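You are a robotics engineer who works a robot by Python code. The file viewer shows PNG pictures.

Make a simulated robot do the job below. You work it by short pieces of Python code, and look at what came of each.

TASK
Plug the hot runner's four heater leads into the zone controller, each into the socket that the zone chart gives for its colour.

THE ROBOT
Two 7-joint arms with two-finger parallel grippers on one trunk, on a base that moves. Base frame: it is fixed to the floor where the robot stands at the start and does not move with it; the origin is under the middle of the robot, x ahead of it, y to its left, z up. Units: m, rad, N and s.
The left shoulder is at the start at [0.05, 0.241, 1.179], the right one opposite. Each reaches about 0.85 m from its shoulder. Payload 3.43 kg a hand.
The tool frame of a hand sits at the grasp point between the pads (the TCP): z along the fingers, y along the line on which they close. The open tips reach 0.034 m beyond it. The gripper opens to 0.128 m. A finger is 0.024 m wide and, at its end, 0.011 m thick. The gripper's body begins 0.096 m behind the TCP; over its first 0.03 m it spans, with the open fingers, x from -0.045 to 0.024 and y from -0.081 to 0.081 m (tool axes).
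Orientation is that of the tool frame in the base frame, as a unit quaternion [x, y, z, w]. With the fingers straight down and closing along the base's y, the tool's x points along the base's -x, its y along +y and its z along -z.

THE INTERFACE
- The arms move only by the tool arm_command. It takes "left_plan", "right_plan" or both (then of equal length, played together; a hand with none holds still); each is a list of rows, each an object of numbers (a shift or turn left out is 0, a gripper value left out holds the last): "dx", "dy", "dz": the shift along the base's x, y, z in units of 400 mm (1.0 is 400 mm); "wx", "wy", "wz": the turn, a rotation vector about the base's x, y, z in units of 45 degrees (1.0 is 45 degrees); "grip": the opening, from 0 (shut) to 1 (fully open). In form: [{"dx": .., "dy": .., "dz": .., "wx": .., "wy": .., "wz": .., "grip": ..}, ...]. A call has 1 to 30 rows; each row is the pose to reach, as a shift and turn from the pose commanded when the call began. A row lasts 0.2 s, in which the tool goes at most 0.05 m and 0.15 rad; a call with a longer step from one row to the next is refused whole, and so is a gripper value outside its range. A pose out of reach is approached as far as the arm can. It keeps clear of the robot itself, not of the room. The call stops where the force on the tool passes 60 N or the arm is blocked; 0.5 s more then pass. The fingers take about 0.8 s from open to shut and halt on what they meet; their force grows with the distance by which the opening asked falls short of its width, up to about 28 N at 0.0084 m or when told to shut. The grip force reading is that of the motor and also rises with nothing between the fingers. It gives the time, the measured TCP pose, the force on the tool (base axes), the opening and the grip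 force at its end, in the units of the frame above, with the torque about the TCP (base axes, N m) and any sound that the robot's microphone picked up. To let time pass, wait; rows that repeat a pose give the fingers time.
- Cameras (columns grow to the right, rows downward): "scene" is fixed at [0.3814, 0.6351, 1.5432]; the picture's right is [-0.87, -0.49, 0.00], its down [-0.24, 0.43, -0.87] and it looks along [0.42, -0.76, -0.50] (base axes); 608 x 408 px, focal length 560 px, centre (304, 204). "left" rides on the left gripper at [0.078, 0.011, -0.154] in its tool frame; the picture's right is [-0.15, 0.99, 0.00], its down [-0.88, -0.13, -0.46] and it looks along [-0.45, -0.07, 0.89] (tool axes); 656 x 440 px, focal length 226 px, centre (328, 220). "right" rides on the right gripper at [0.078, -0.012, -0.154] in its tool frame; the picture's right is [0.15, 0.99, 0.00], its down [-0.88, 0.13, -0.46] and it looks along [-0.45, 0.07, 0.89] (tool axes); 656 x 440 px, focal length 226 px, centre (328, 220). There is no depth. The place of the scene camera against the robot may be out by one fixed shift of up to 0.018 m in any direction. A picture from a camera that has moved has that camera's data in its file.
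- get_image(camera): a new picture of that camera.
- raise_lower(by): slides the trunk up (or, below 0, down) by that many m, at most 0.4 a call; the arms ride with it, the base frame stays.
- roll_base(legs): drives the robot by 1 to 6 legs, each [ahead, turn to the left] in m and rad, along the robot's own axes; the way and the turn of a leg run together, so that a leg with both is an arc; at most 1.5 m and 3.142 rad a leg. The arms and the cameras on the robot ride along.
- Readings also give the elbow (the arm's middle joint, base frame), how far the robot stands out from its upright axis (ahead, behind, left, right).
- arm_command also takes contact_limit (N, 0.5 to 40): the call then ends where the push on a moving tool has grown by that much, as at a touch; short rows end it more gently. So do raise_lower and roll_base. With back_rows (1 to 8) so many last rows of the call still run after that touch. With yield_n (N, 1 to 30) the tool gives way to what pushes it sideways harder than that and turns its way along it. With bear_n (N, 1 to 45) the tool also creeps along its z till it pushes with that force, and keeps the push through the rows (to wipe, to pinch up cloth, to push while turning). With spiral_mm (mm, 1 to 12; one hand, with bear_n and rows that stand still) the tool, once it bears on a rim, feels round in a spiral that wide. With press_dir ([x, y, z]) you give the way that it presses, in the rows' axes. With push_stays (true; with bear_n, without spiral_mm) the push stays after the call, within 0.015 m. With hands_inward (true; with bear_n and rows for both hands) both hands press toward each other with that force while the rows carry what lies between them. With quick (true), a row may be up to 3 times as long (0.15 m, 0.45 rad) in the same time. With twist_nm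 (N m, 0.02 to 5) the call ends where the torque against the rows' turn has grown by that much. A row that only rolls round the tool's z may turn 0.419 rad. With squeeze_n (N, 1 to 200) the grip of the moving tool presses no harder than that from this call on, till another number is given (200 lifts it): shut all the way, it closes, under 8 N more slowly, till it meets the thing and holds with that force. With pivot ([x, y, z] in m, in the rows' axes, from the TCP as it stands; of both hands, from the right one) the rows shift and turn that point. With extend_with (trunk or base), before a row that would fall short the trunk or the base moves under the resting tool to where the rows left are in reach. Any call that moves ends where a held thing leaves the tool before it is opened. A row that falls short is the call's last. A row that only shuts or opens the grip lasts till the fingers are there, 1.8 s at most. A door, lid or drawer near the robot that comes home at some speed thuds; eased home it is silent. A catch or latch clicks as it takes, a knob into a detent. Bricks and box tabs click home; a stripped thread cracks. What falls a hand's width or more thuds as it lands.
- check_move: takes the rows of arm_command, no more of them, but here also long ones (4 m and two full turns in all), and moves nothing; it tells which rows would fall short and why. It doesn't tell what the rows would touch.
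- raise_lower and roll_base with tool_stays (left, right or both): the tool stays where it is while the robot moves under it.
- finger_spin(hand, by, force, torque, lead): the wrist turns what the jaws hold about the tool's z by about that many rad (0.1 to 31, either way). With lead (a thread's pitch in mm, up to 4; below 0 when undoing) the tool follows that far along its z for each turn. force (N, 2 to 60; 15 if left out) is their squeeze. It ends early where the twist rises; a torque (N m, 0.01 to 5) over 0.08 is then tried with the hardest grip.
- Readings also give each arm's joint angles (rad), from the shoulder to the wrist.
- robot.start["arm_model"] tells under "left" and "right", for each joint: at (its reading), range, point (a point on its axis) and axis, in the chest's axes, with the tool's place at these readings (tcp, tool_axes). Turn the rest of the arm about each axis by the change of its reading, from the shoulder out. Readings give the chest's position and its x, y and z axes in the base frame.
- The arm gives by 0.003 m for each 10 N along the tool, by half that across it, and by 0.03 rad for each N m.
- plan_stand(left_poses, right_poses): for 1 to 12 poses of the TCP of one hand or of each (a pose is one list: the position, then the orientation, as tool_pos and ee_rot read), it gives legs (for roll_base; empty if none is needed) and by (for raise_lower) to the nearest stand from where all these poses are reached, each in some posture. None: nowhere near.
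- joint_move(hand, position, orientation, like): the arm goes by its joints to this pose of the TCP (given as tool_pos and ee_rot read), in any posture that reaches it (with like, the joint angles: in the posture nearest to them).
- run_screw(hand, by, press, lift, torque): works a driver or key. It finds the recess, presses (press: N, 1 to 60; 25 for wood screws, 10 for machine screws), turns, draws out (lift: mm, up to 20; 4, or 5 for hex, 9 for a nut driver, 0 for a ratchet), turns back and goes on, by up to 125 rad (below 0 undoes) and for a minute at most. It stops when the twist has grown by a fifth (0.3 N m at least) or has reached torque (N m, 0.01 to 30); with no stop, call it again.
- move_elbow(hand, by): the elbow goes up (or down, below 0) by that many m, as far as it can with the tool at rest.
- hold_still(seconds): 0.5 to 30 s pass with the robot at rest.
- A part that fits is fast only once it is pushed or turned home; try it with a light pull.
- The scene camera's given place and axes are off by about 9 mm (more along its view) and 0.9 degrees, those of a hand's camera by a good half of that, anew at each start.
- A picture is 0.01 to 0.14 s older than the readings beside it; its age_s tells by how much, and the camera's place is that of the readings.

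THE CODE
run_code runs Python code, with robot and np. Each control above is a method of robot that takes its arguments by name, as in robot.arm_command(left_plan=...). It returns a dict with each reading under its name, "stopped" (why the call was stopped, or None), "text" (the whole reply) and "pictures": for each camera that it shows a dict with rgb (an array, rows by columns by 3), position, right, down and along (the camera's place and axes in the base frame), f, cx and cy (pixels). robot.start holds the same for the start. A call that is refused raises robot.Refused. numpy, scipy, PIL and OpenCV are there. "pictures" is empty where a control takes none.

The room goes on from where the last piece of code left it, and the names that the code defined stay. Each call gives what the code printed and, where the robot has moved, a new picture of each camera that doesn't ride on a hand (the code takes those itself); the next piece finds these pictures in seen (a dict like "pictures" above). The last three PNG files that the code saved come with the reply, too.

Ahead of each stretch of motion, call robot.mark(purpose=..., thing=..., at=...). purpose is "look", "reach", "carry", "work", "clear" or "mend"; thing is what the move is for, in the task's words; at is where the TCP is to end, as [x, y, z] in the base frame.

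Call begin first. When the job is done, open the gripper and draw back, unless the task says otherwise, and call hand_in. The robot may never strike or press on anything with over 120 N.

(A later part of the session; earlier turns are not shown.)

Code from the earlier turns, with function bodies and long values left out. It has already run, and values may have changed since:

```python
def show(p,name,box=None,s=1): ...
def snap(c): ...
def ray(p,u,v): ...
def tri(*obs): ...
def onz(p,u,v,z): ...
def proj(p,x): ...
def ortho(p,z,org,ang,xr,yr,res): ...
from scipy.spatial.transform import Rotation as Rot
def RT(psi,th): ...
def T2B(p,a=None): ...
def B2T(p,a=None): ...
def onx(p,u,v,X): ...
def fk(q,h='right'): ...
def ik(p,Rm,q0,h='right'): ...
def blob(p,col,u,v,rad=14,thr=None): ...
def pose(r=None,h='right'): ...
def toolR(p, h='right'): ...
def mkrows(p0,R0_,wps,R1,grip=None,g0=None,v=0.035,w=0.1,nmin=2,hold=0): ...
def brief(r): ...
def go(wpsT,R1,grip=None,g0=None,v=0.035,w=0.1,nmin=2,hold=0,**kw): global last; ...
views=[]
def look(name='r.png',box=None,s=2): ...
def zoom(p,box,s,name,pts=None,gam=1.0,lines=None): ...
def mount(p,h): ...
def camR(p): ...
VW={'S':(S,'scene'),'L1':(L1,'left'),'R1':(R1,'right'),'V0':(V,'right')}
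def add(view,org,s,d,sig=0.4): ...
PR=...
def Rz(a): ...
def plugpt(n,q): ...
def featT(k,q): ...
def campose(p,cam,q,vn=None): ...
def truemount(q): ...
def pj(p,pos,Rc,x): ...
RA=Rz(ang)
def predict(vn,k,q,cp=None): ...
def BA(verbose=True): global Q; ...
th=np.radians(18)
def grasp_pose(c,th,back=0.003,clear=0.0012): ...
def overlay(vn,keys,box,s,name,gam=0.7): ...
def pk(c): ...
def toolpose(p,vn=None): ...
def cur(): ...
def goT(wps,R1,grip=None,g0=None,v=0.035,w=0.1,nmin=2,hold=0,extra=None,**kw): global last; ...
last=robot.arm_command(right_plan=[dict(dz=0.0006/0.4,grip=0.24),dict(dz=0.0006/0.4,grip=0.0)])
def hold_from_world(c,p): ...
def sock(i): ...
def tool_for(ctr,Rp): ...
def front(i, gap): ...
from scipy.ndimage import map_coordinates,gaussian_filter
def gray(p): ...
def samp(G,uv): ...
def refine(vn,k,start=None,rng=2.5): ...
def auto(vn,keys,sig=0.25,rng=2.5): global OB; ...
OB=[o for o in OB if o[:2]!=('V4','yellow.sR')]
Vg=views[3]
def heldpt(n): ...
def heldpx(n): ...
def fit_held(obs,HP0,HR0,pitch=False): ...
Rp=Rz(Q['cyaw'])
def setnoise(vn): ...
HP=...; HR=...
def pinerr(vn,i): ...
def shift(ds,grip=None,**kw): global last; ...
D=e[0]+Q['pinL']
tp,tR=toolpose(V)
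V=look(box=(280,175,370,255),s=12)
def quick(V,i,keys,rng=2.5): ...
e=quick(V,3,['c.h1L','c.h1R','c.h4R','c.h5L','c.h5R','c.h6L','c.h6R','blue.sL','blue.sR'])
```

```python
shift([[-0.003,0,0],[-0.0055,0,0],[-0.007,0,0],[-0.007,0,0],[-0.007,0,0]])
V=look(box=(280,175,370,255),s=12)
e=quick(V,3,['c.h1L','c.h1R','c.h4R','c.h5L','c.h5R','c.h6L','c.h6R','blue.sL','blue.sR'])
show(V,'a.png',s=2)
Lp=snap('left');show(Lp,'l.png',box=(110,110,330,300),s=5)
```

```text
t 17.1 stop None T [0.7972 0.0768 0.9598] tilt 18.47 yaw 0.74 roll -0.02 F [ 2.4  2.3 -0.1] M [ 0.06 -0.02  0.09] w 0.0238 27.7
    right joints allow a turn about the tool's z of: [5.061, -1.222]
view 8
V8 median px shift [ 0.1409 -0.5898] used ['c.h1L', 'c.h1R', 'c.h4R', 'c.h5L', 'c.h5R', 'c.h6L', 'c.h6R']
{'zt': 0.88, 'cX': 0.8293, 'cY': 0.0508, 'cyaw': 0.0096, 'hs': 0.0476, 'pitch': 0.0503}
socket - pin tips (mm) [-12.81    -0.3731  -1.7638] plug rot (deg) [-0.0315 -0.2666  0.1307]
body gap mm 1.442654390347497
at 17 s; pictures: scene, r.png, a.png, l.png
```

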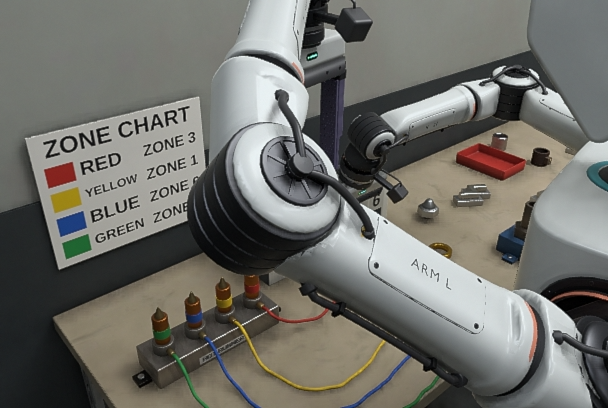

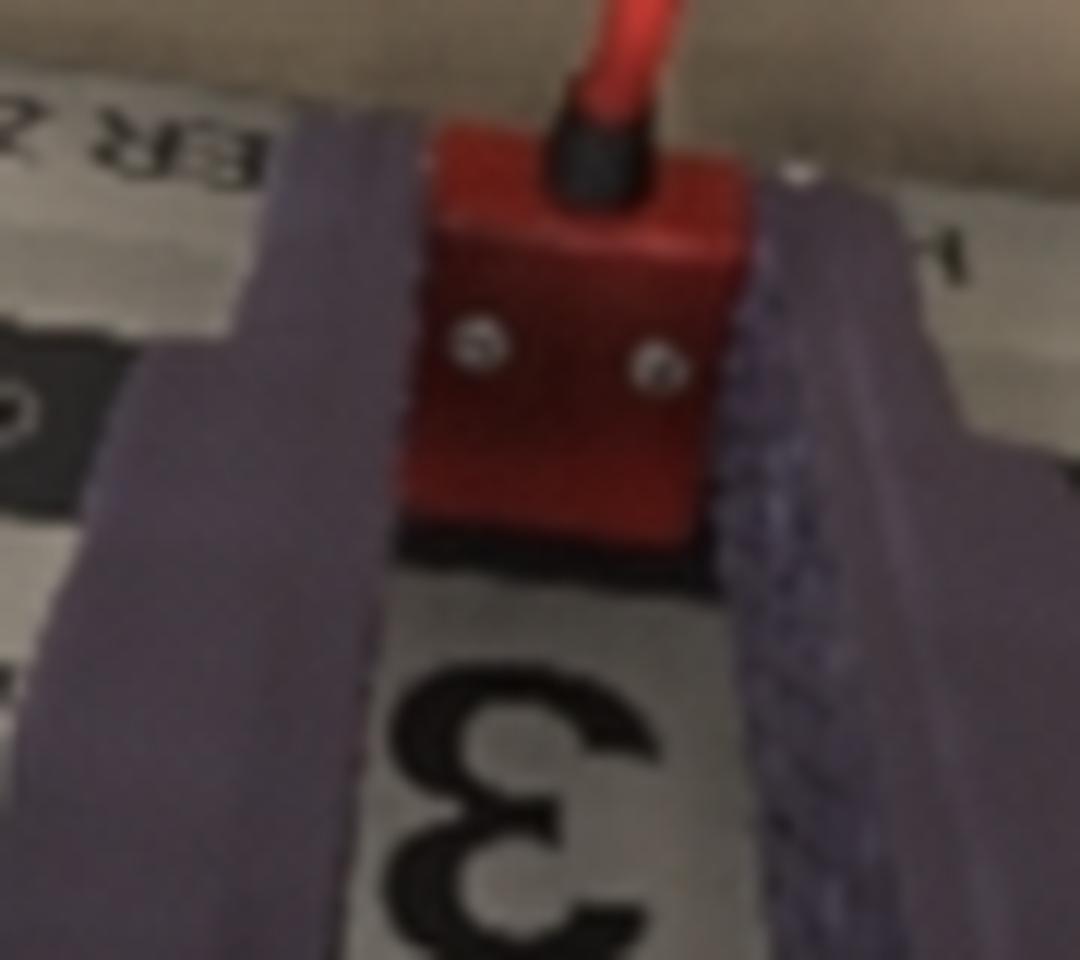

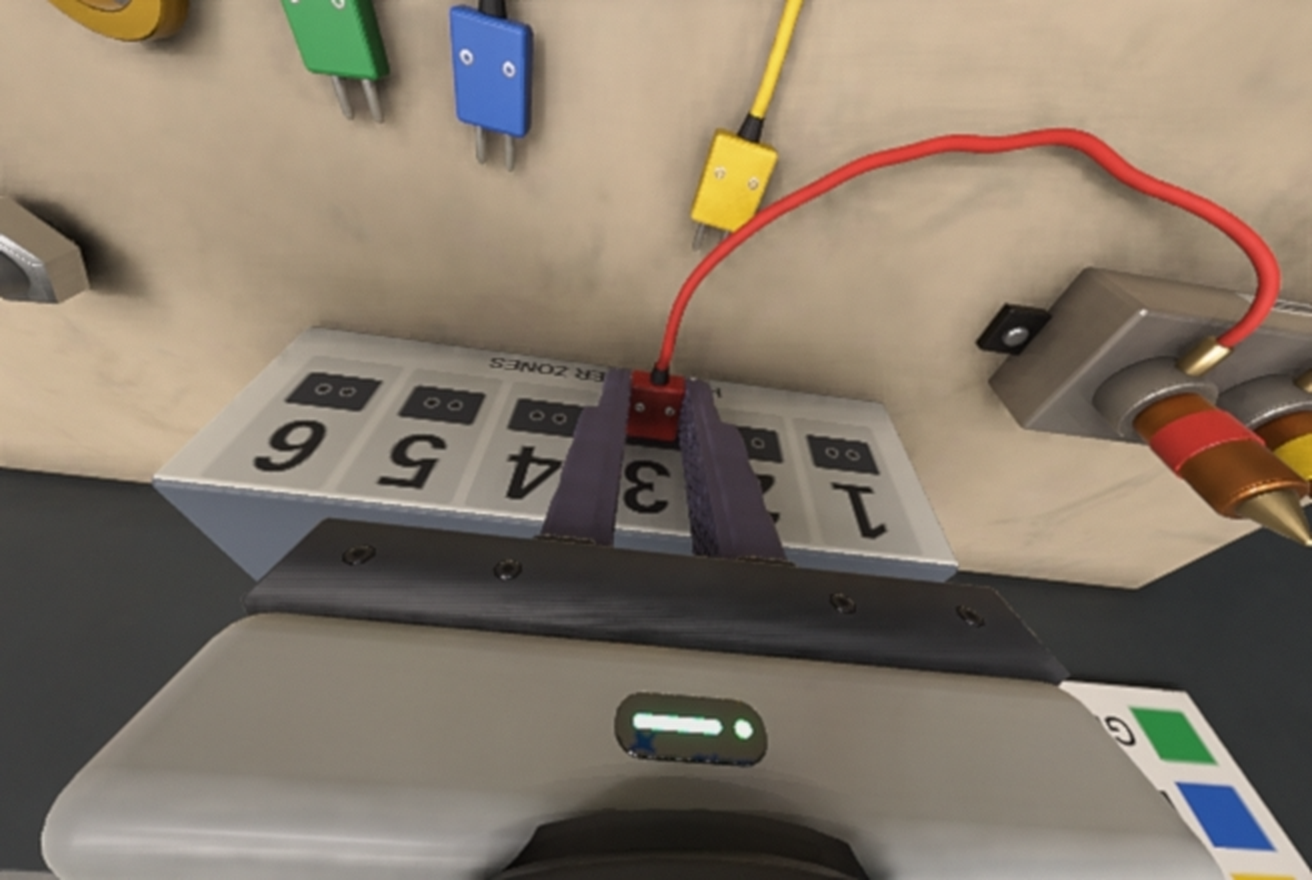

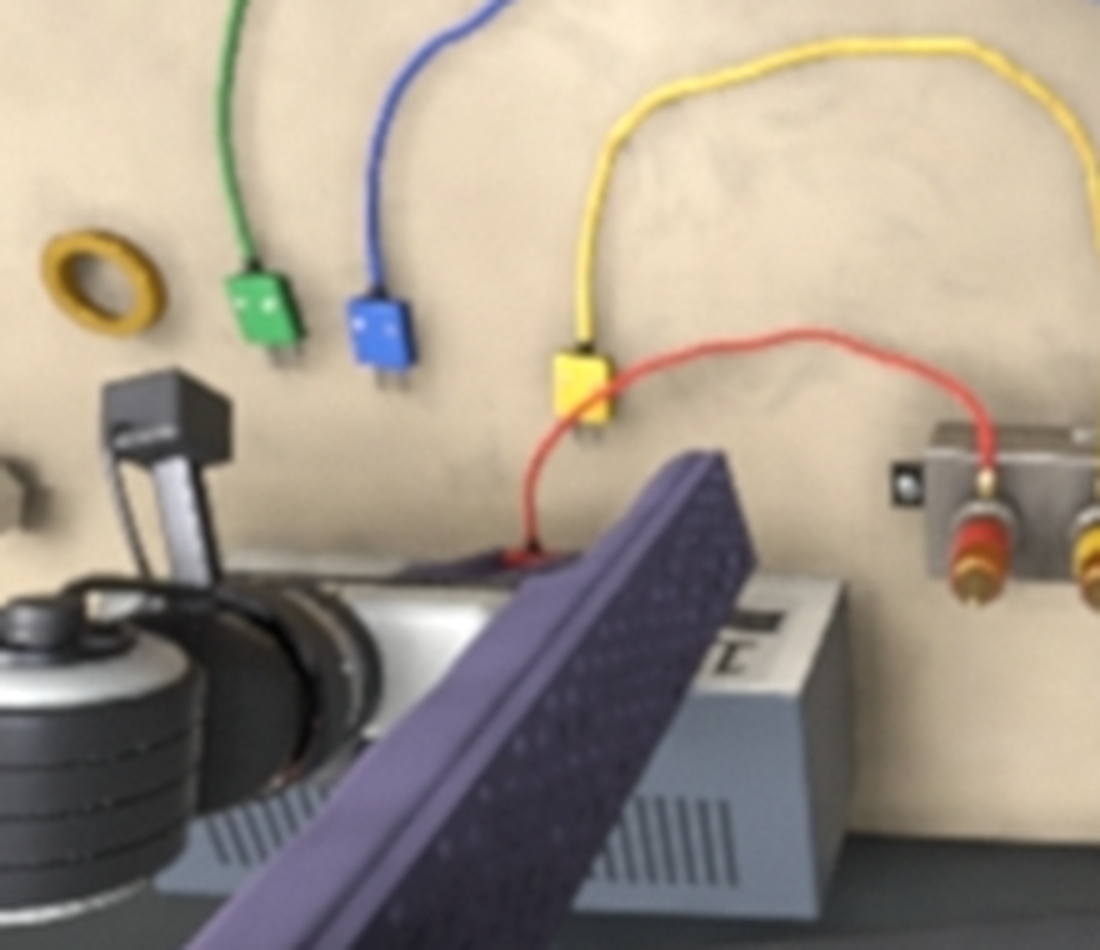

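```python
def cmask(p,col):
    im=p['rgb'].astype(float);r,g,b=im[...,0],im[...,1],im[...,2]
    return {'red':r-np.maximum(g,b)-45,'yellow':np.minimum(r,g)-b-60,'blue':b-np.maximum(r,g)-20,'green':g-np.maximum(r,b)-15}[col]
def projT(p,cam,X,vn=None):
    pos,Rc=campose(p,cam,Q,vn);c=(np.atleast_2d(X)@RA.T-pos)@Rc
    return np.c_[p['cx']+p['f']*c[:,0]/c[:,2],p['cy']+p['f']*c[:,1]/c[:,2]]
def rayT(p,cam,u,v,vn=None):
    pos,Rc=campose(p,cam,Q,vn);d=Rc@[(u-p['cx'])/p['f'],(v-p['cy'])/p['f'],1]
    return RA.T@pos,RA.T@d/np.linalg.norm(d)
def cable3d(col,pr,pl,uvs):
    G=gaussian_filter(cmask(pl,col),0.8);out=[]
    for u,v in uvs:
        o,d=rayT(pr,'right',u,v);zs=np.arange(0.878,0.96,0.0005);X=o+np.outer((zs-o[2])/d[2],d)
        uv=projT(pl,'left',X);s=map_coordinates(G,[uv[:,1]-.5,uv[:,0]-.5],order=1)
        out.append(X[s.argmax()]);print((u,v),X[s.argmax()],round(s.max()))
    return np.array(out)
rc=cable3d('red',V,Lp,[(335,168),(341,150),(352,135),(368,120),(385,108),(410,95),(435,82),(480,71),(530,68),(570,88)])
print(Q['yellowX'],Q['yellowY'],Q['yellowA'])
```

```text
(335, 168) [0.7689 0.0767 0.934 ] 13
(341, 150) [0.7555 0.079  0.929 ] 23
(352, 135) [0.7431 0.0849 0.9275] 28
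(368, 120) [0.732  0.0941 0.924 ] 28
(385, 108) [0.7229 0.1039 0.922 ] 26
(410, 95) [0.7128 0.118  0.9205] 45
(435, 82) [0.703  0.1307 0.9205] 34
(480, 71) [0.6977 0.1736 0.887 ] 28
(530, 68) [0.687  0.1845 0.9195] 28
(570, 88) [0.6957 0.2362 0.8995] 27
0.7257534151725684 0.09337236694218154 -0.10446997073282703
at 17 s; pictures: none, as the robot has not moved
```

```python
SEAT3=toolpose(V,'V8');print(SEAT3[0])
ZG=0.9157
def gpose(c,back=0.003):
    g,Rg=grasp_pose(c,th,back);g[2]=ZG;return g,Rg
g,Rg=gpose('yellow');print(g)
p0,R0c=cur()
robot.mark(purpose="clear",thing="red heater lead's plug",at=T2B(p0+[-0.012,0,0.036]).tolist())
last=robot.arm_command(right_plan=[dict(grip=0.29)]);brief(last)
robot.mark(purpose="reach",thing="yellow heater lead's plug",at=T2B(g).tolist())
A=Rz(Q['yellowA'])
wps=[p0+[-0.012,0,0.034],g+A@[-0.005,0,0.085],g+A@[-0.046,0,0.058],g+A@[-0.043,0,0.024],g+A@[-0.024,0,0.011]]
goT(wps,Rg,v=0.028)
V=look()
zoom(V,(270,150,400,280),8,'a.png',gam=0.7)
Lp=snap('left');show(Lp,'l.png',box=(110,110,330,300),s=5)
```

```text
[0.7971 0.0761 0.9599]
[0.7123 0.0948 0.9157]
t 17.9 stop None T [0.7955 0.0768 0.9594] tilt 18.47 yaw 0.74 roll -0.02 F [-0.4 -0.1  0.4] M [-0.02 -0.01 -0.01] w 0.0371 0.0
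    right joints allow a turn about the tool's z of: [5.061, -1.222]
t 20.3 stop None T [0.6911 0.0971 0.9295] tilt 17.89 yaw -5.88 roll -0.01 F [0.  0.  0.4] M [0.02 0.03 0.01] w 0.0371 0.2
    right joints allow a turn about the tool's z of: [4.363, -1.745]
  cam-derived [0.6903 0.0959 0.9276] rot err deg [-0.09 -0.03 -0.01] pos err mm [ 1.9 -1.4  0.9]
view 9
at 20 s; pictures: scene, r.png, a.png, l.png
```

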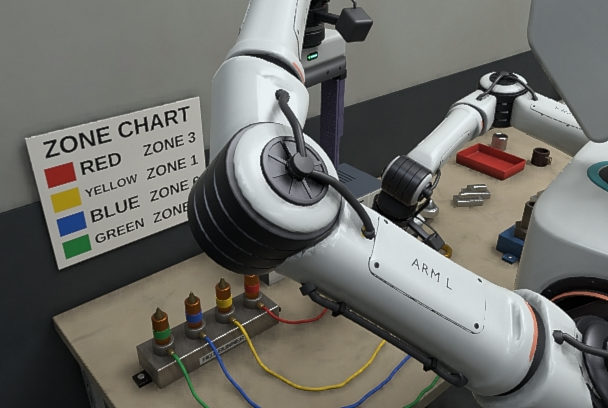

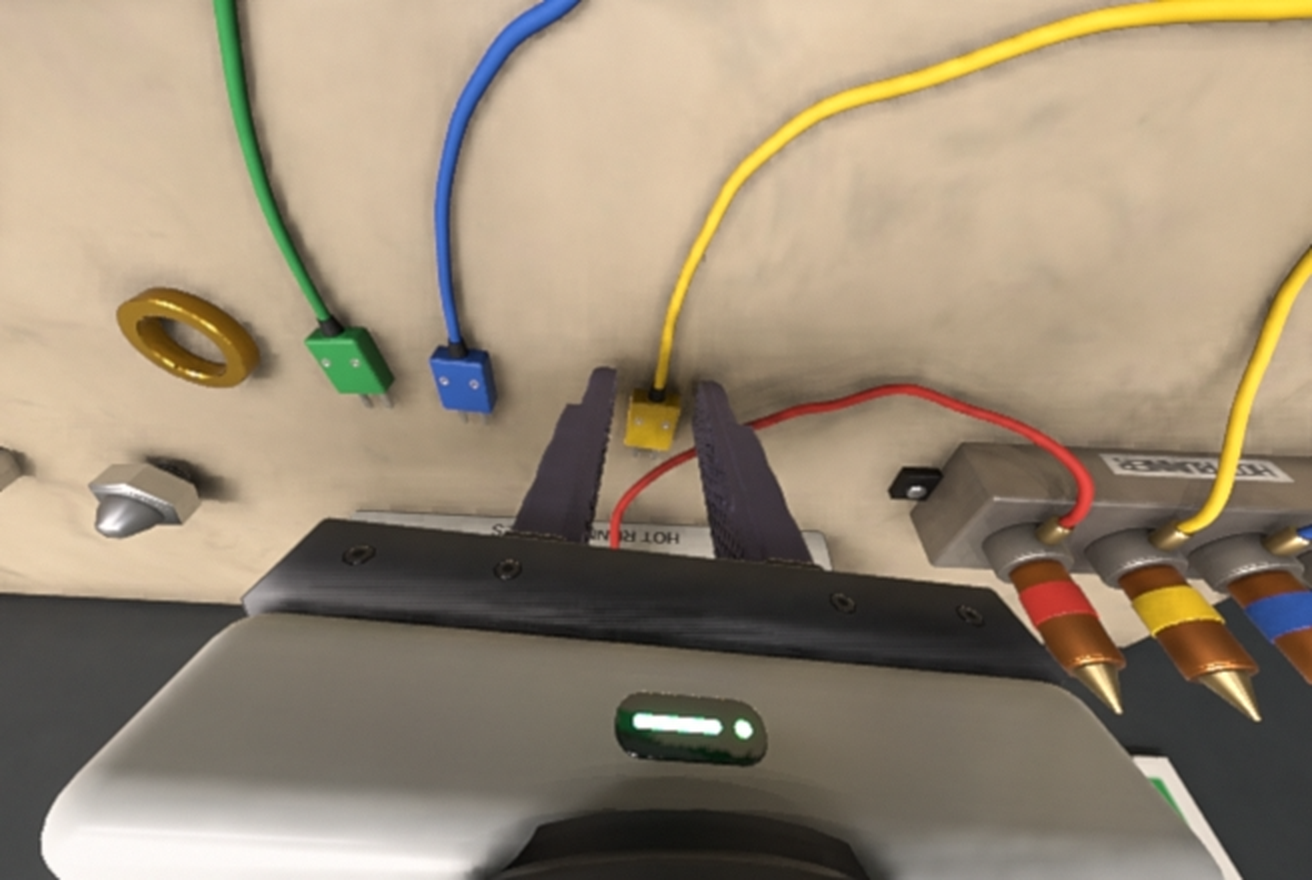

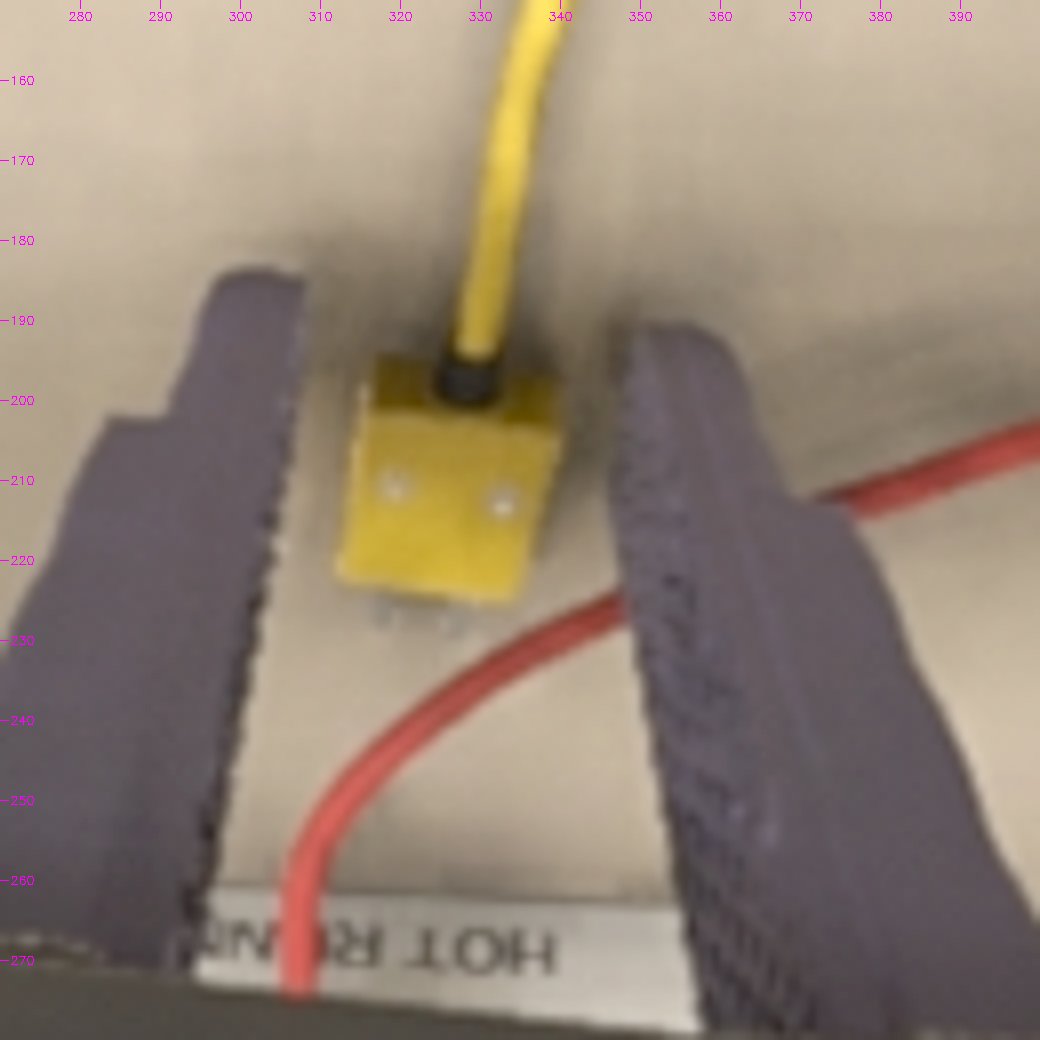

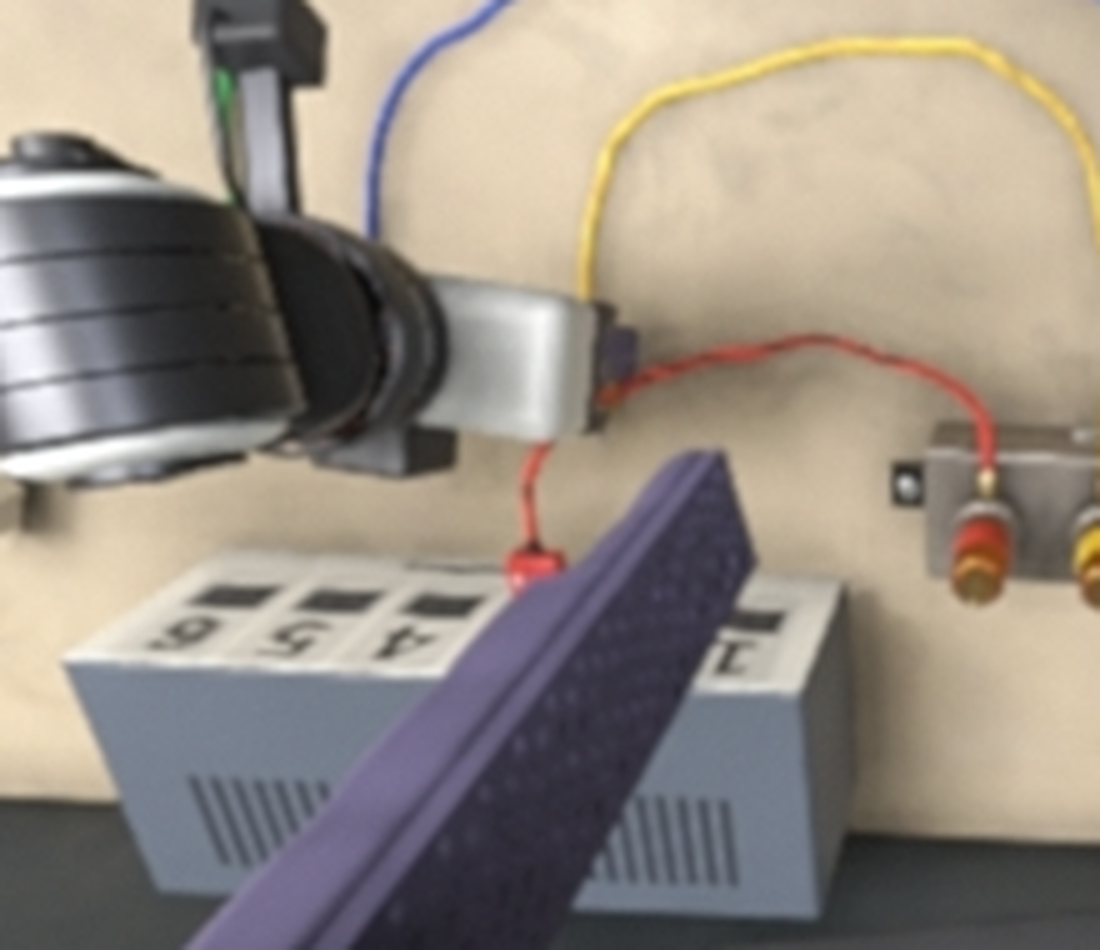

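```python
def reg(keys,manual=None,rng=2.5):
    vn='V%d'%(len(views)-1);VW[vn]=(views[-1],'right');setnoise(vn)
    OB[:]=[o for o in OB if o[0]!=vn]
    ds=[(k,)+refine(vn,k,rng=rng) for k in keys]
    if ds:
        md=np.median([x[2] for x in ds],axis=0)
        good=[x for x in ds if np.abs(x[2]-md).max()<0.9 and x[3]>12]
        print(vn,'median px shift',md,'used',[x[0] for x in good])
        for k,uv,d,sc in good: OB.append((vn,k,uv[0],uv[1],0.25))
    if manual: add(vn,*manual)
    BA(False);return vn
def goV(vn,wps,R1,grip=None,g0=None,v=0.035,w=0.1,nmin=2,hold=0,extra=None,**kw):
    global last
    p0,Rm=toolpose(VW[vn][0],vn)
    rows=mkrows(RA@p0,RA@Rm,[RA@np.array(x) for x in wps],RA@R1,grip,g0,v,w,nmin,hold)
    if extra: rows+=extra(rows[-1])
    last=robot.arm_command(right_plan=rows,**kw);brief(last)
    p,Rm=cur();print('  cam-derived',p,'rot err deg',np.degrees(Rot.from_matrix(Rm@R1.T).as_rotvec()).round(2),'pos err mm',((p-wps[-1])*1000).round(1))
vn=reg(['blue.sL','blue.sR','green.sL','green.sR'],((270,150),8,{'yellow.sR':(396,487),'yellow.sL':(503,502),'yellow.tRR':(360,402),'yellow.tRL':(563,427),'yellow.tFR':(336,581),'yellow.tFL':(520,603)},0.35))
g,Rg=gpose('yellow');print(g,toolpose(V,vn)[0],Q['yellowA'])
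A=Rz(Q['yellowA'])
goV(vn,[g+A@[-0.008,0,0.003],g],Rg,v=0.01,contact_limit=4)
V=look(box=(270,150,400,280),s=8)
```

```text
V9 median px shift [ 0.1387 -0.3923] used ['blue.sL', 'blue.sR', 'green.sL', 'green.sR']
[0.7122 0.0947 0.9157] [0.6903 0.0961 0.9282] -0.10657787665650997
t 21.7 stop None T [0.7128 0.096  0.9166] tilt 17.50 yaw -6.19 roll 0.18 F [ 0.4  0.5 -0.5] M [0.02 0.03 0.05] w 0.0372 0.5
    right joints allow a turn about the tool's z of: [4.538, -1.745]
  cam-derived [0.712  0.095  0.9165] rot err deg [ 0.16  0.32 -0.09] pos err mm [-0.2  0.4  0.8]
view 10
at 22 s; pictures: scene, r.png
```

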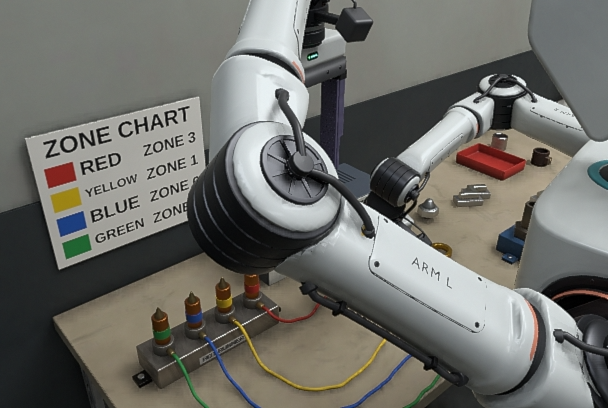

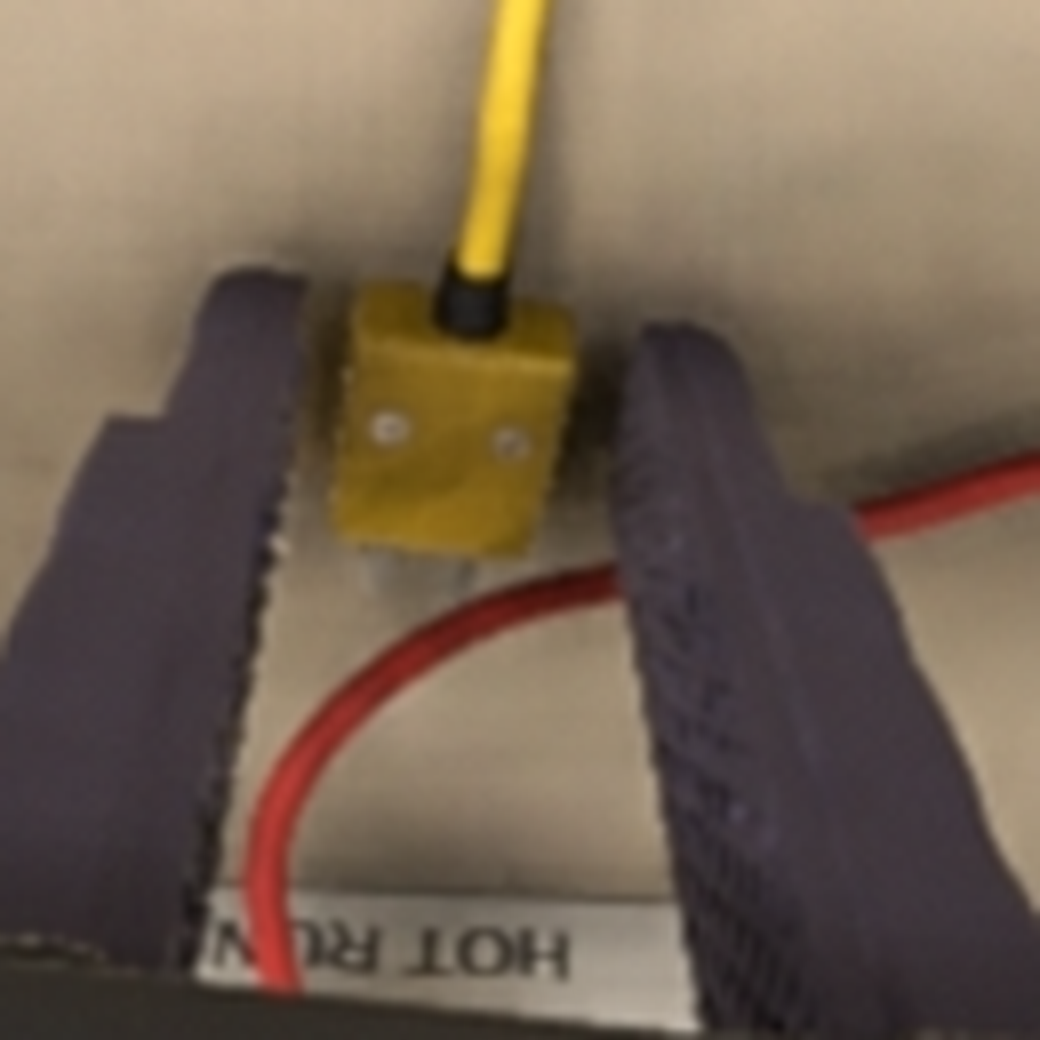

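```python
def close(d):
    global last
    b=RA@np.array(d)/0.4
    last=robot.arm_command(right_plan=[dict(dx=b[0],dy=b[1],dz=b[2],grip=0.23),dict(dx=b[0],dy=b[1],dz=b[2],grip=0.0)]);brief(last)
close([0,-0.0008,-0.0004])
V=look(box=(270,150,400,280),s=8);Vg=V
vn=reg(['blue.sL','blue.sR','green.sL','green.sR']);print(toolpose(V,vn)[0])
```

```text
t 22.9 stop None T [0.713  0.0958 0.9167] tilt 17.63 yaw -5.97 roll 0.18 F [-0.2  2.3  0.2] M [-0.    0.04  0.03] w 0.024 27.7
    right joints allow a turn about the tool's z of: [4.538, -1.745]
view 11
V11 median px shift [1.6534 0.6019] used ['blue.sL', 'blue.sR', 'green.sL', 'green.sR']
[0.7117 0.0952 0.9155]
at 23 s; pictures: scene, r.png
```

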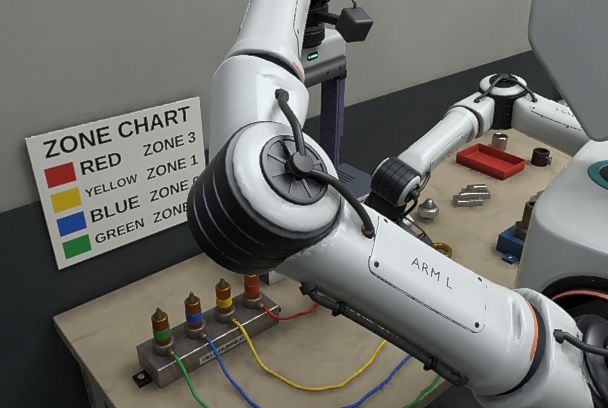

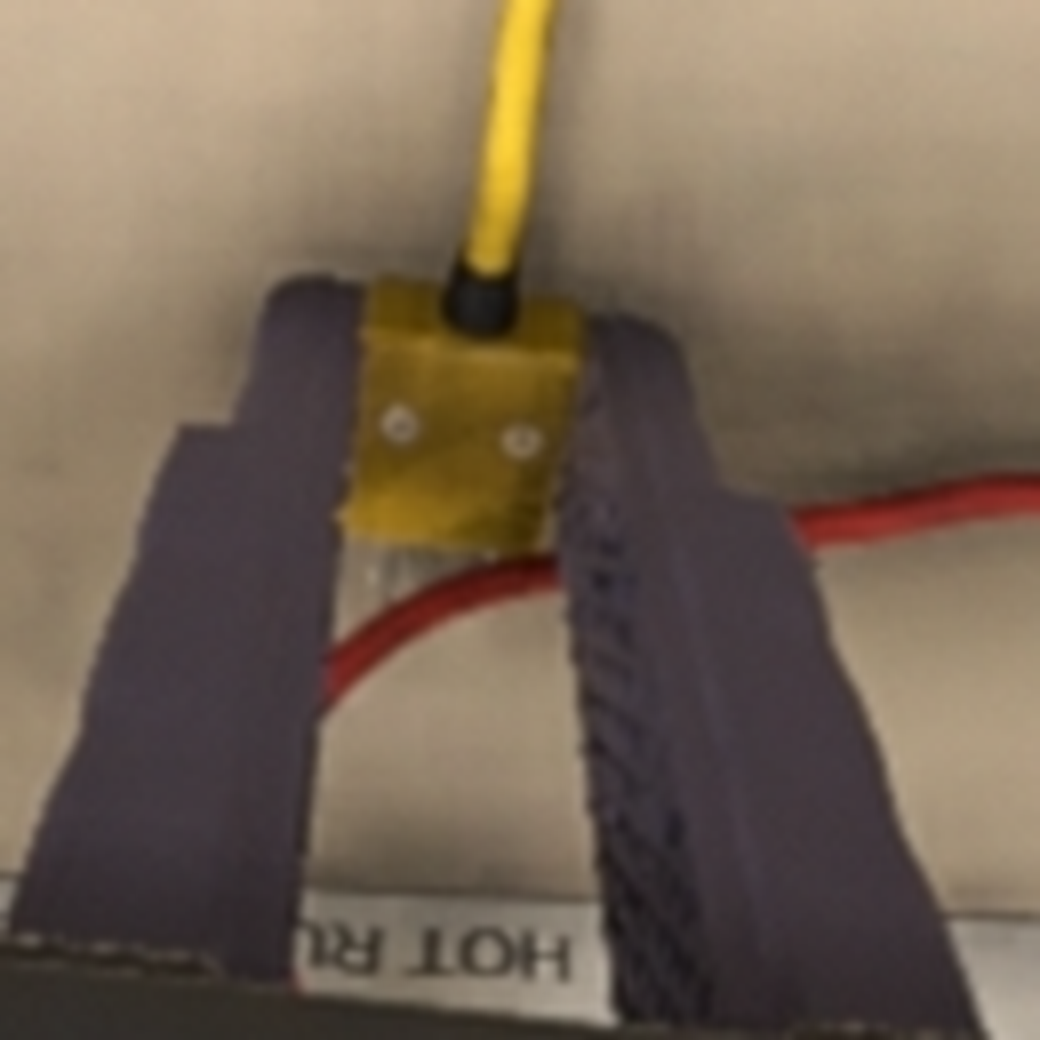

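```python
def hold_from_view(c,vn):
    tp,tR=toolpose(VW[vn][0],vn)
    ctr=np.array([Q[c+'X'],Q[c+'Y'],Q['zt']+Q['pH']/2])
    y=tR[:,1];x=np.cross(y,[0,0,1.]);x/=np.linalg.norm(x);z=np.cross(x,y)
    return tR.T@(ctr-tp),tR.T@np.array([x,y,z]).T
HPr,HRr=HP.copy(),HR.copy();print(HPr)
HP,HR=hold_from_view('yellow',vn);print(HP)
HP,HR=fit_held({n:np.array(o)/8+[270,150] for n,o in (('sR',(399,425)),('sL',(521,440)))},HP,HR);print(HP)
OFF=np.array([-0.0014,0.0003,0.0016])
Rp=Rz(Q['cyaw'])
t1,Rt=tool_for(front(1,0.022)+OFF,Rp);print(t1)
p0,R0c=toolpose(V,vn)
wps=[p0+[-0.026,0.003,0.006],p0+[-0.052,0.006,0.024],p0+[-0.049,0.014,0.06],[0.712,0.148,0.988],[0.755,0.174,0.972],t1]
rows=mkrows(RA@p0,RA@R0c,[RA@np.array(x) for x in wps+[t1+[0.028,0,0]]],RA@Rt,v=0.025)
print(robot.check_move(right_plan=rows)['text'])
robot.mark(purpose="carry",thing="yellow heater lead's plug to zone 1",at=T2B(tool_for(front(1,0)+OFF,Rp)[0]).tolist())
goV(vn,wps,Rt,v=0.025)
V=look()
zoom(V,(280,175,370,255),12,'a.png',gam=0.7)
```

```text
[-0.0047 -0.0001  0.0338]
[-0.0044 -0.0003  0.0333]
held shift (plug axes, mm) [-0.3434  0.2177 -0.0549] pitch -0.002954989552724571 res 0.3434346032509708
[-0.004  -0.0001  0.0332]
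[0.7757 0.1765 0.9595]
every row is in reach
t 26.0 stop None T [0.7768 0.1769 0.9598] tilt 17.76 yaw 0.65 roll -0.01 F [-0.4  0.3 -0.6] M [ 0.03 -0.01  0.02] w 0.024 28.2
    right joints allow a turn about the tool's z of: [5.061, -1.222]
  cam-derived [0.7746 0.1771 0.9581] rot err deg [ 0.13 -0.22  0.12] pos err mm [-1.2  0.6 -1.4]
view 12
at 26 s; pictures: scene, r.png, a.png
```

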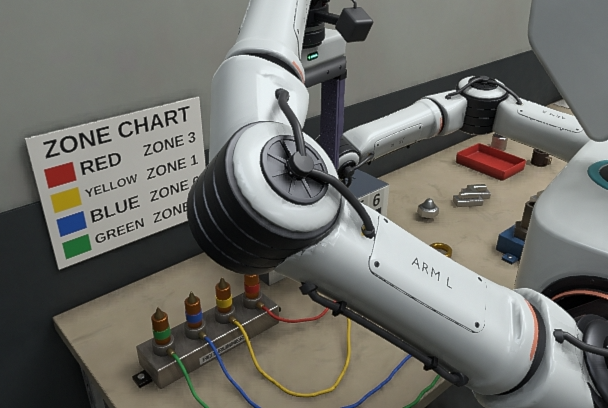

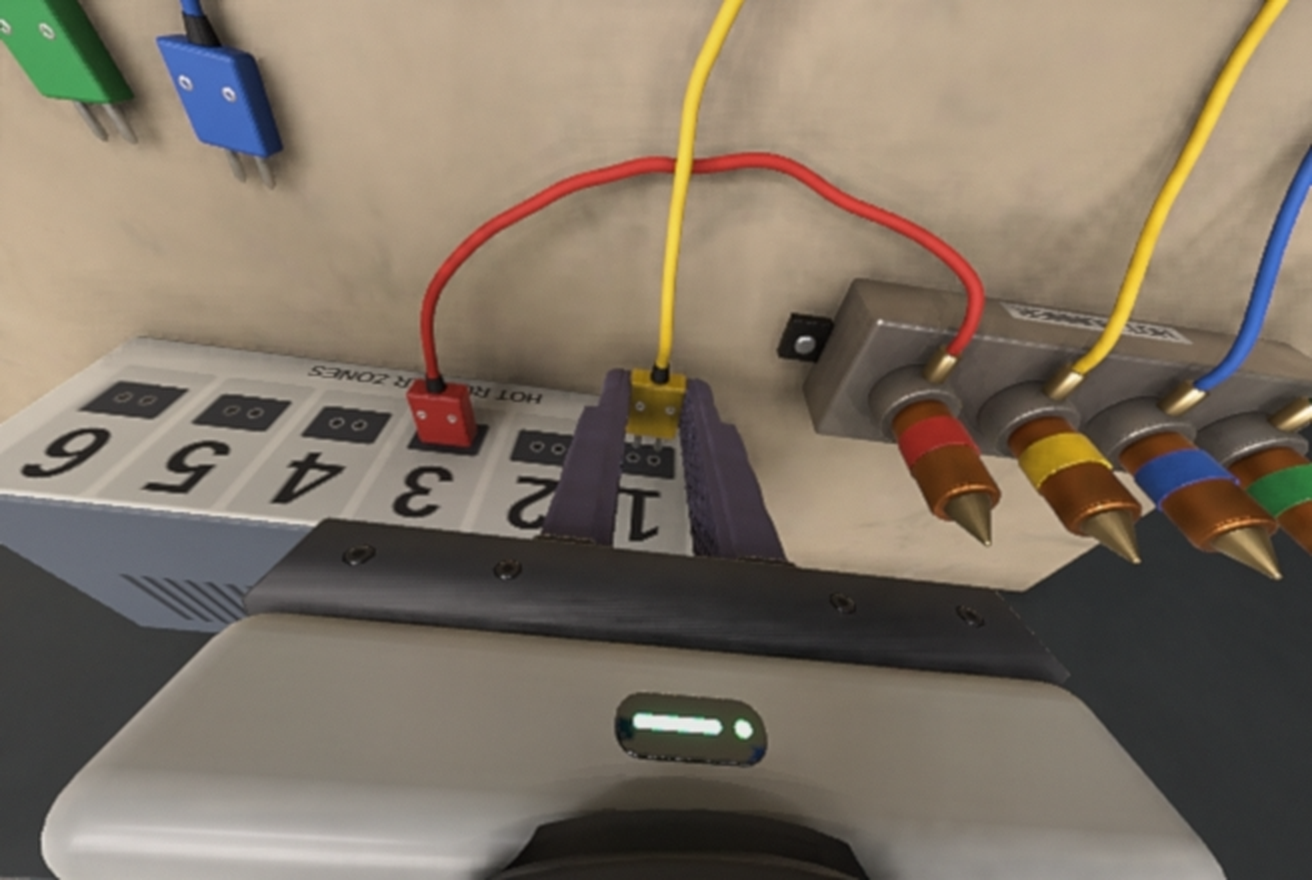

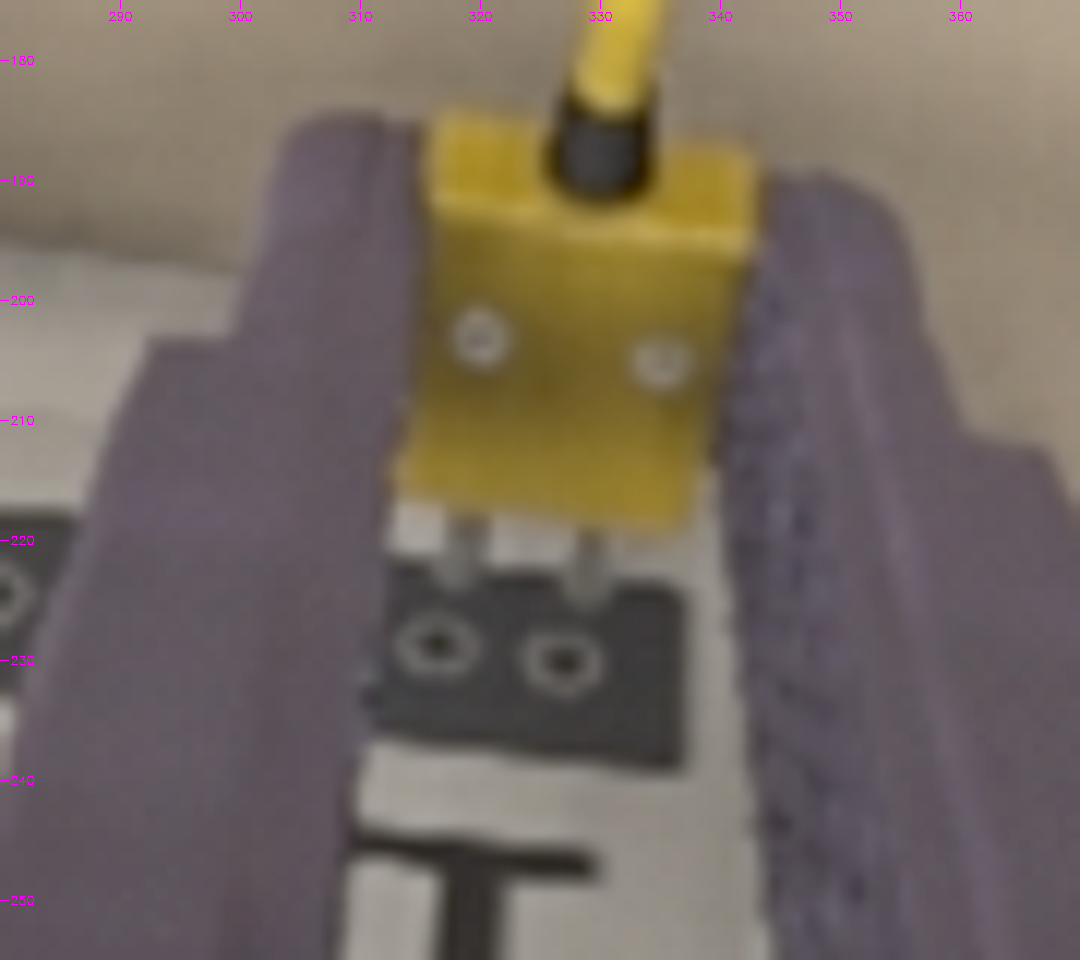

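```python
vn=reg(['c.h1L','c.h1R','c.h2R','c.h4L','c.h4R','c.h5L','c.h5R','c.h6L','c.h6R','blue.sL','blue.sR'])
print({k:round(float(Q[k]),4) for k in ('zt','cX','cY','cyaw','hs','pitch')})
def redref():
    global HP,HR
    a,b=HP,HR
    tp,tR=toolpose(views[3]);ctr=np.array([Q['redX'],Q['redY'],Q['zt']+Q['pH']/2])
    HP,HR=HPr,HRr
    e=(pinerr('V7',3)+pinerr('V8',3))/2
    HP,HR=a,b
    return e
eref=redref()
HP,HR=fit_held({n:np.array(o)/12+[280,175] for n,o in (('sR',(481,339)),('sL',(662,362)))},HP,HR);print(HP)
e=pinerr(vn,1);d=e-eref;print('to go',d*1000)
```

```text
V12 median px shift [ 0.4435 -1.5166] used ['c.h1L', 'c.h1R', 'c.h2R', 'c.h4L', 'c.h4R', 'c.h5L', 'c.h5R', 'c.h6L', 'c.h6R', 'blue.sL']
{'zt': 0.8798, 'cX': 0.8295, 'cY': 0.051, 'cyaw': 0.0107, 'hs': 0.0475, 'pitch': 0.0503}
socket - pin tips (mm) [-12.788   -0.3747  -1.7679] plug rot (deg) [-0.2483  0.531   0.1656]
socket - pin tips (mm) [-12.6691  -0.354   -1.9269] plug rot (deg) [-0.0209 -0.2594  0.0782]
held shift (plug axes, mm) [ 0.1216  0.1355 -0.0002] pitch 0.0006153206448611086 res 0.42825197223481026
[-0.0042  0.      0.0333]
socket - pin tips (mm) [ 8.819  -0.88   -1.0722] plug rot (deg) [ 0.0752 -0.331   0.0402]
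to go [21.5476 -0.5157  0.7752]
at 26 s; pictures: none, as the robot has not moved
```

```python
def insert(d,over=0.006,limit=16):
    xs=list(np.arange(0.003,d[0]+over,0.0025))+[d[0]+over]*2
    return shift([[x,d[1],d[2]] for x in xs],contact_limit=limit)
robot.mark(purpose="work",thing="yellow heater lead's plug into zone 1",at=T2B(tool_for(front(1,0)+OFF,Rp)[0]).tolist())
insert(d)
V=look(box=(280,175,370,255),s=12)
vn=reg(['c.h2R','c.h4L','c.h4R','c.h5L','c.h5R','c.h6L','c.h6R'])
e=pinerr(vn,1);print('to go',(e-eref)*1000)
```

```text
t 28.5 stop None T [0.798  0.1777 0.9607] tilt 16.87 yaw 0.52 roll -0.27 F [-11.8  -3.9   0.2] M [-0.05  0.28 -0.09] w 0.024 27.9
    right joints allow a turn about the tool's z of: [5.236, -1.222]
    heard: snap
view 13
V13 median px shift [-2.4832  1.0326] used ['c.h4L', 'c.h4R', 'c.h5L', 'c.h5R', 'c.h6L', 'c.h6R']
socket - pin tips (mm) [-13.2679  -0.2842  -1.6711] plug rot (deg) [-0.1463  0.6908 -0.0046]
to go [-0.5394  0.0802  0.1763]
at 29 s; pictures: scene, r.png
```

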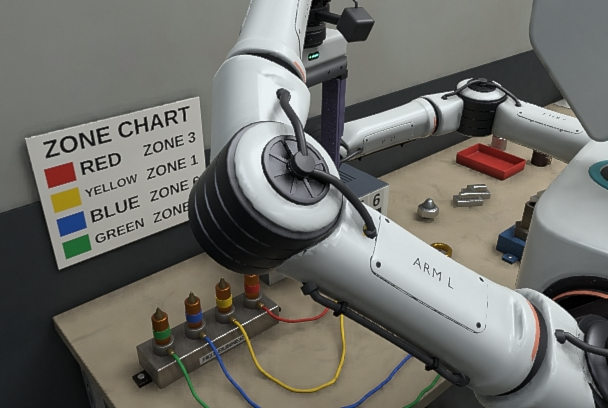

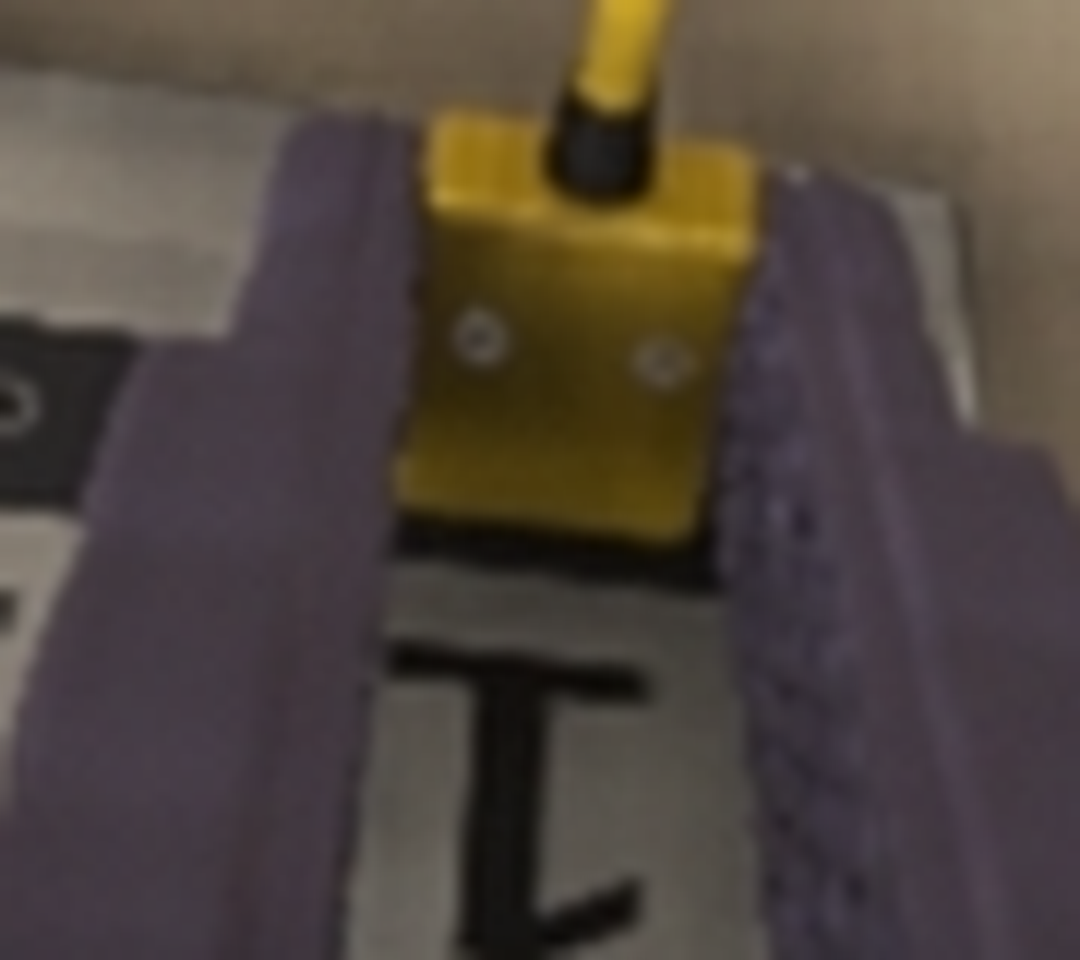

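```python
def tug(x=-0.0072):
    shift([[x*0.45,0,0],[x*0.8,0,0],[x,0,0],[x,0,0],[x,0,0]])
tug()
V=look(box=(280,175,370,255),s=12)
vn=reg(['c.h2R','c.h4L','c.h4R','c.h5L','c.h5R','c.h6L','c.h6R'],rng=3)
e=pinerr(vn,1);print('to go',(e-eref)*1000)
Lp=snap('left');show(Lp,'l.png',box=(100,50,400,300),s=4)
```

```text
t 29.6 stop None T [0.7989 0.1758 0.9594] tilt 17.78 yaw 0.52 roll -0.11 F [ 2.  -1.9 -0.6] M [-0.01 -0.01  0.01] w 0.024 27.8
    right joints allow a turn about the tool's z of: [5.236, -1.222]
view 14
V14 median px shift [ 1.0485 -0.4519] used ['c.h2R', 'c.h4L', 'c.h4R', 'c.h5L', 'c.h5R', 'c.h6L', 'c.h6R']
socket - pin tips (mm) [-13.4086  -0.3275  -1.4995] plug rot (deg) [-0.0432 -0.2867 -0.1299]
to go [-0.68    0.0369  0.3479]
at 30 s; pictures: scene, r.png, l.png
```

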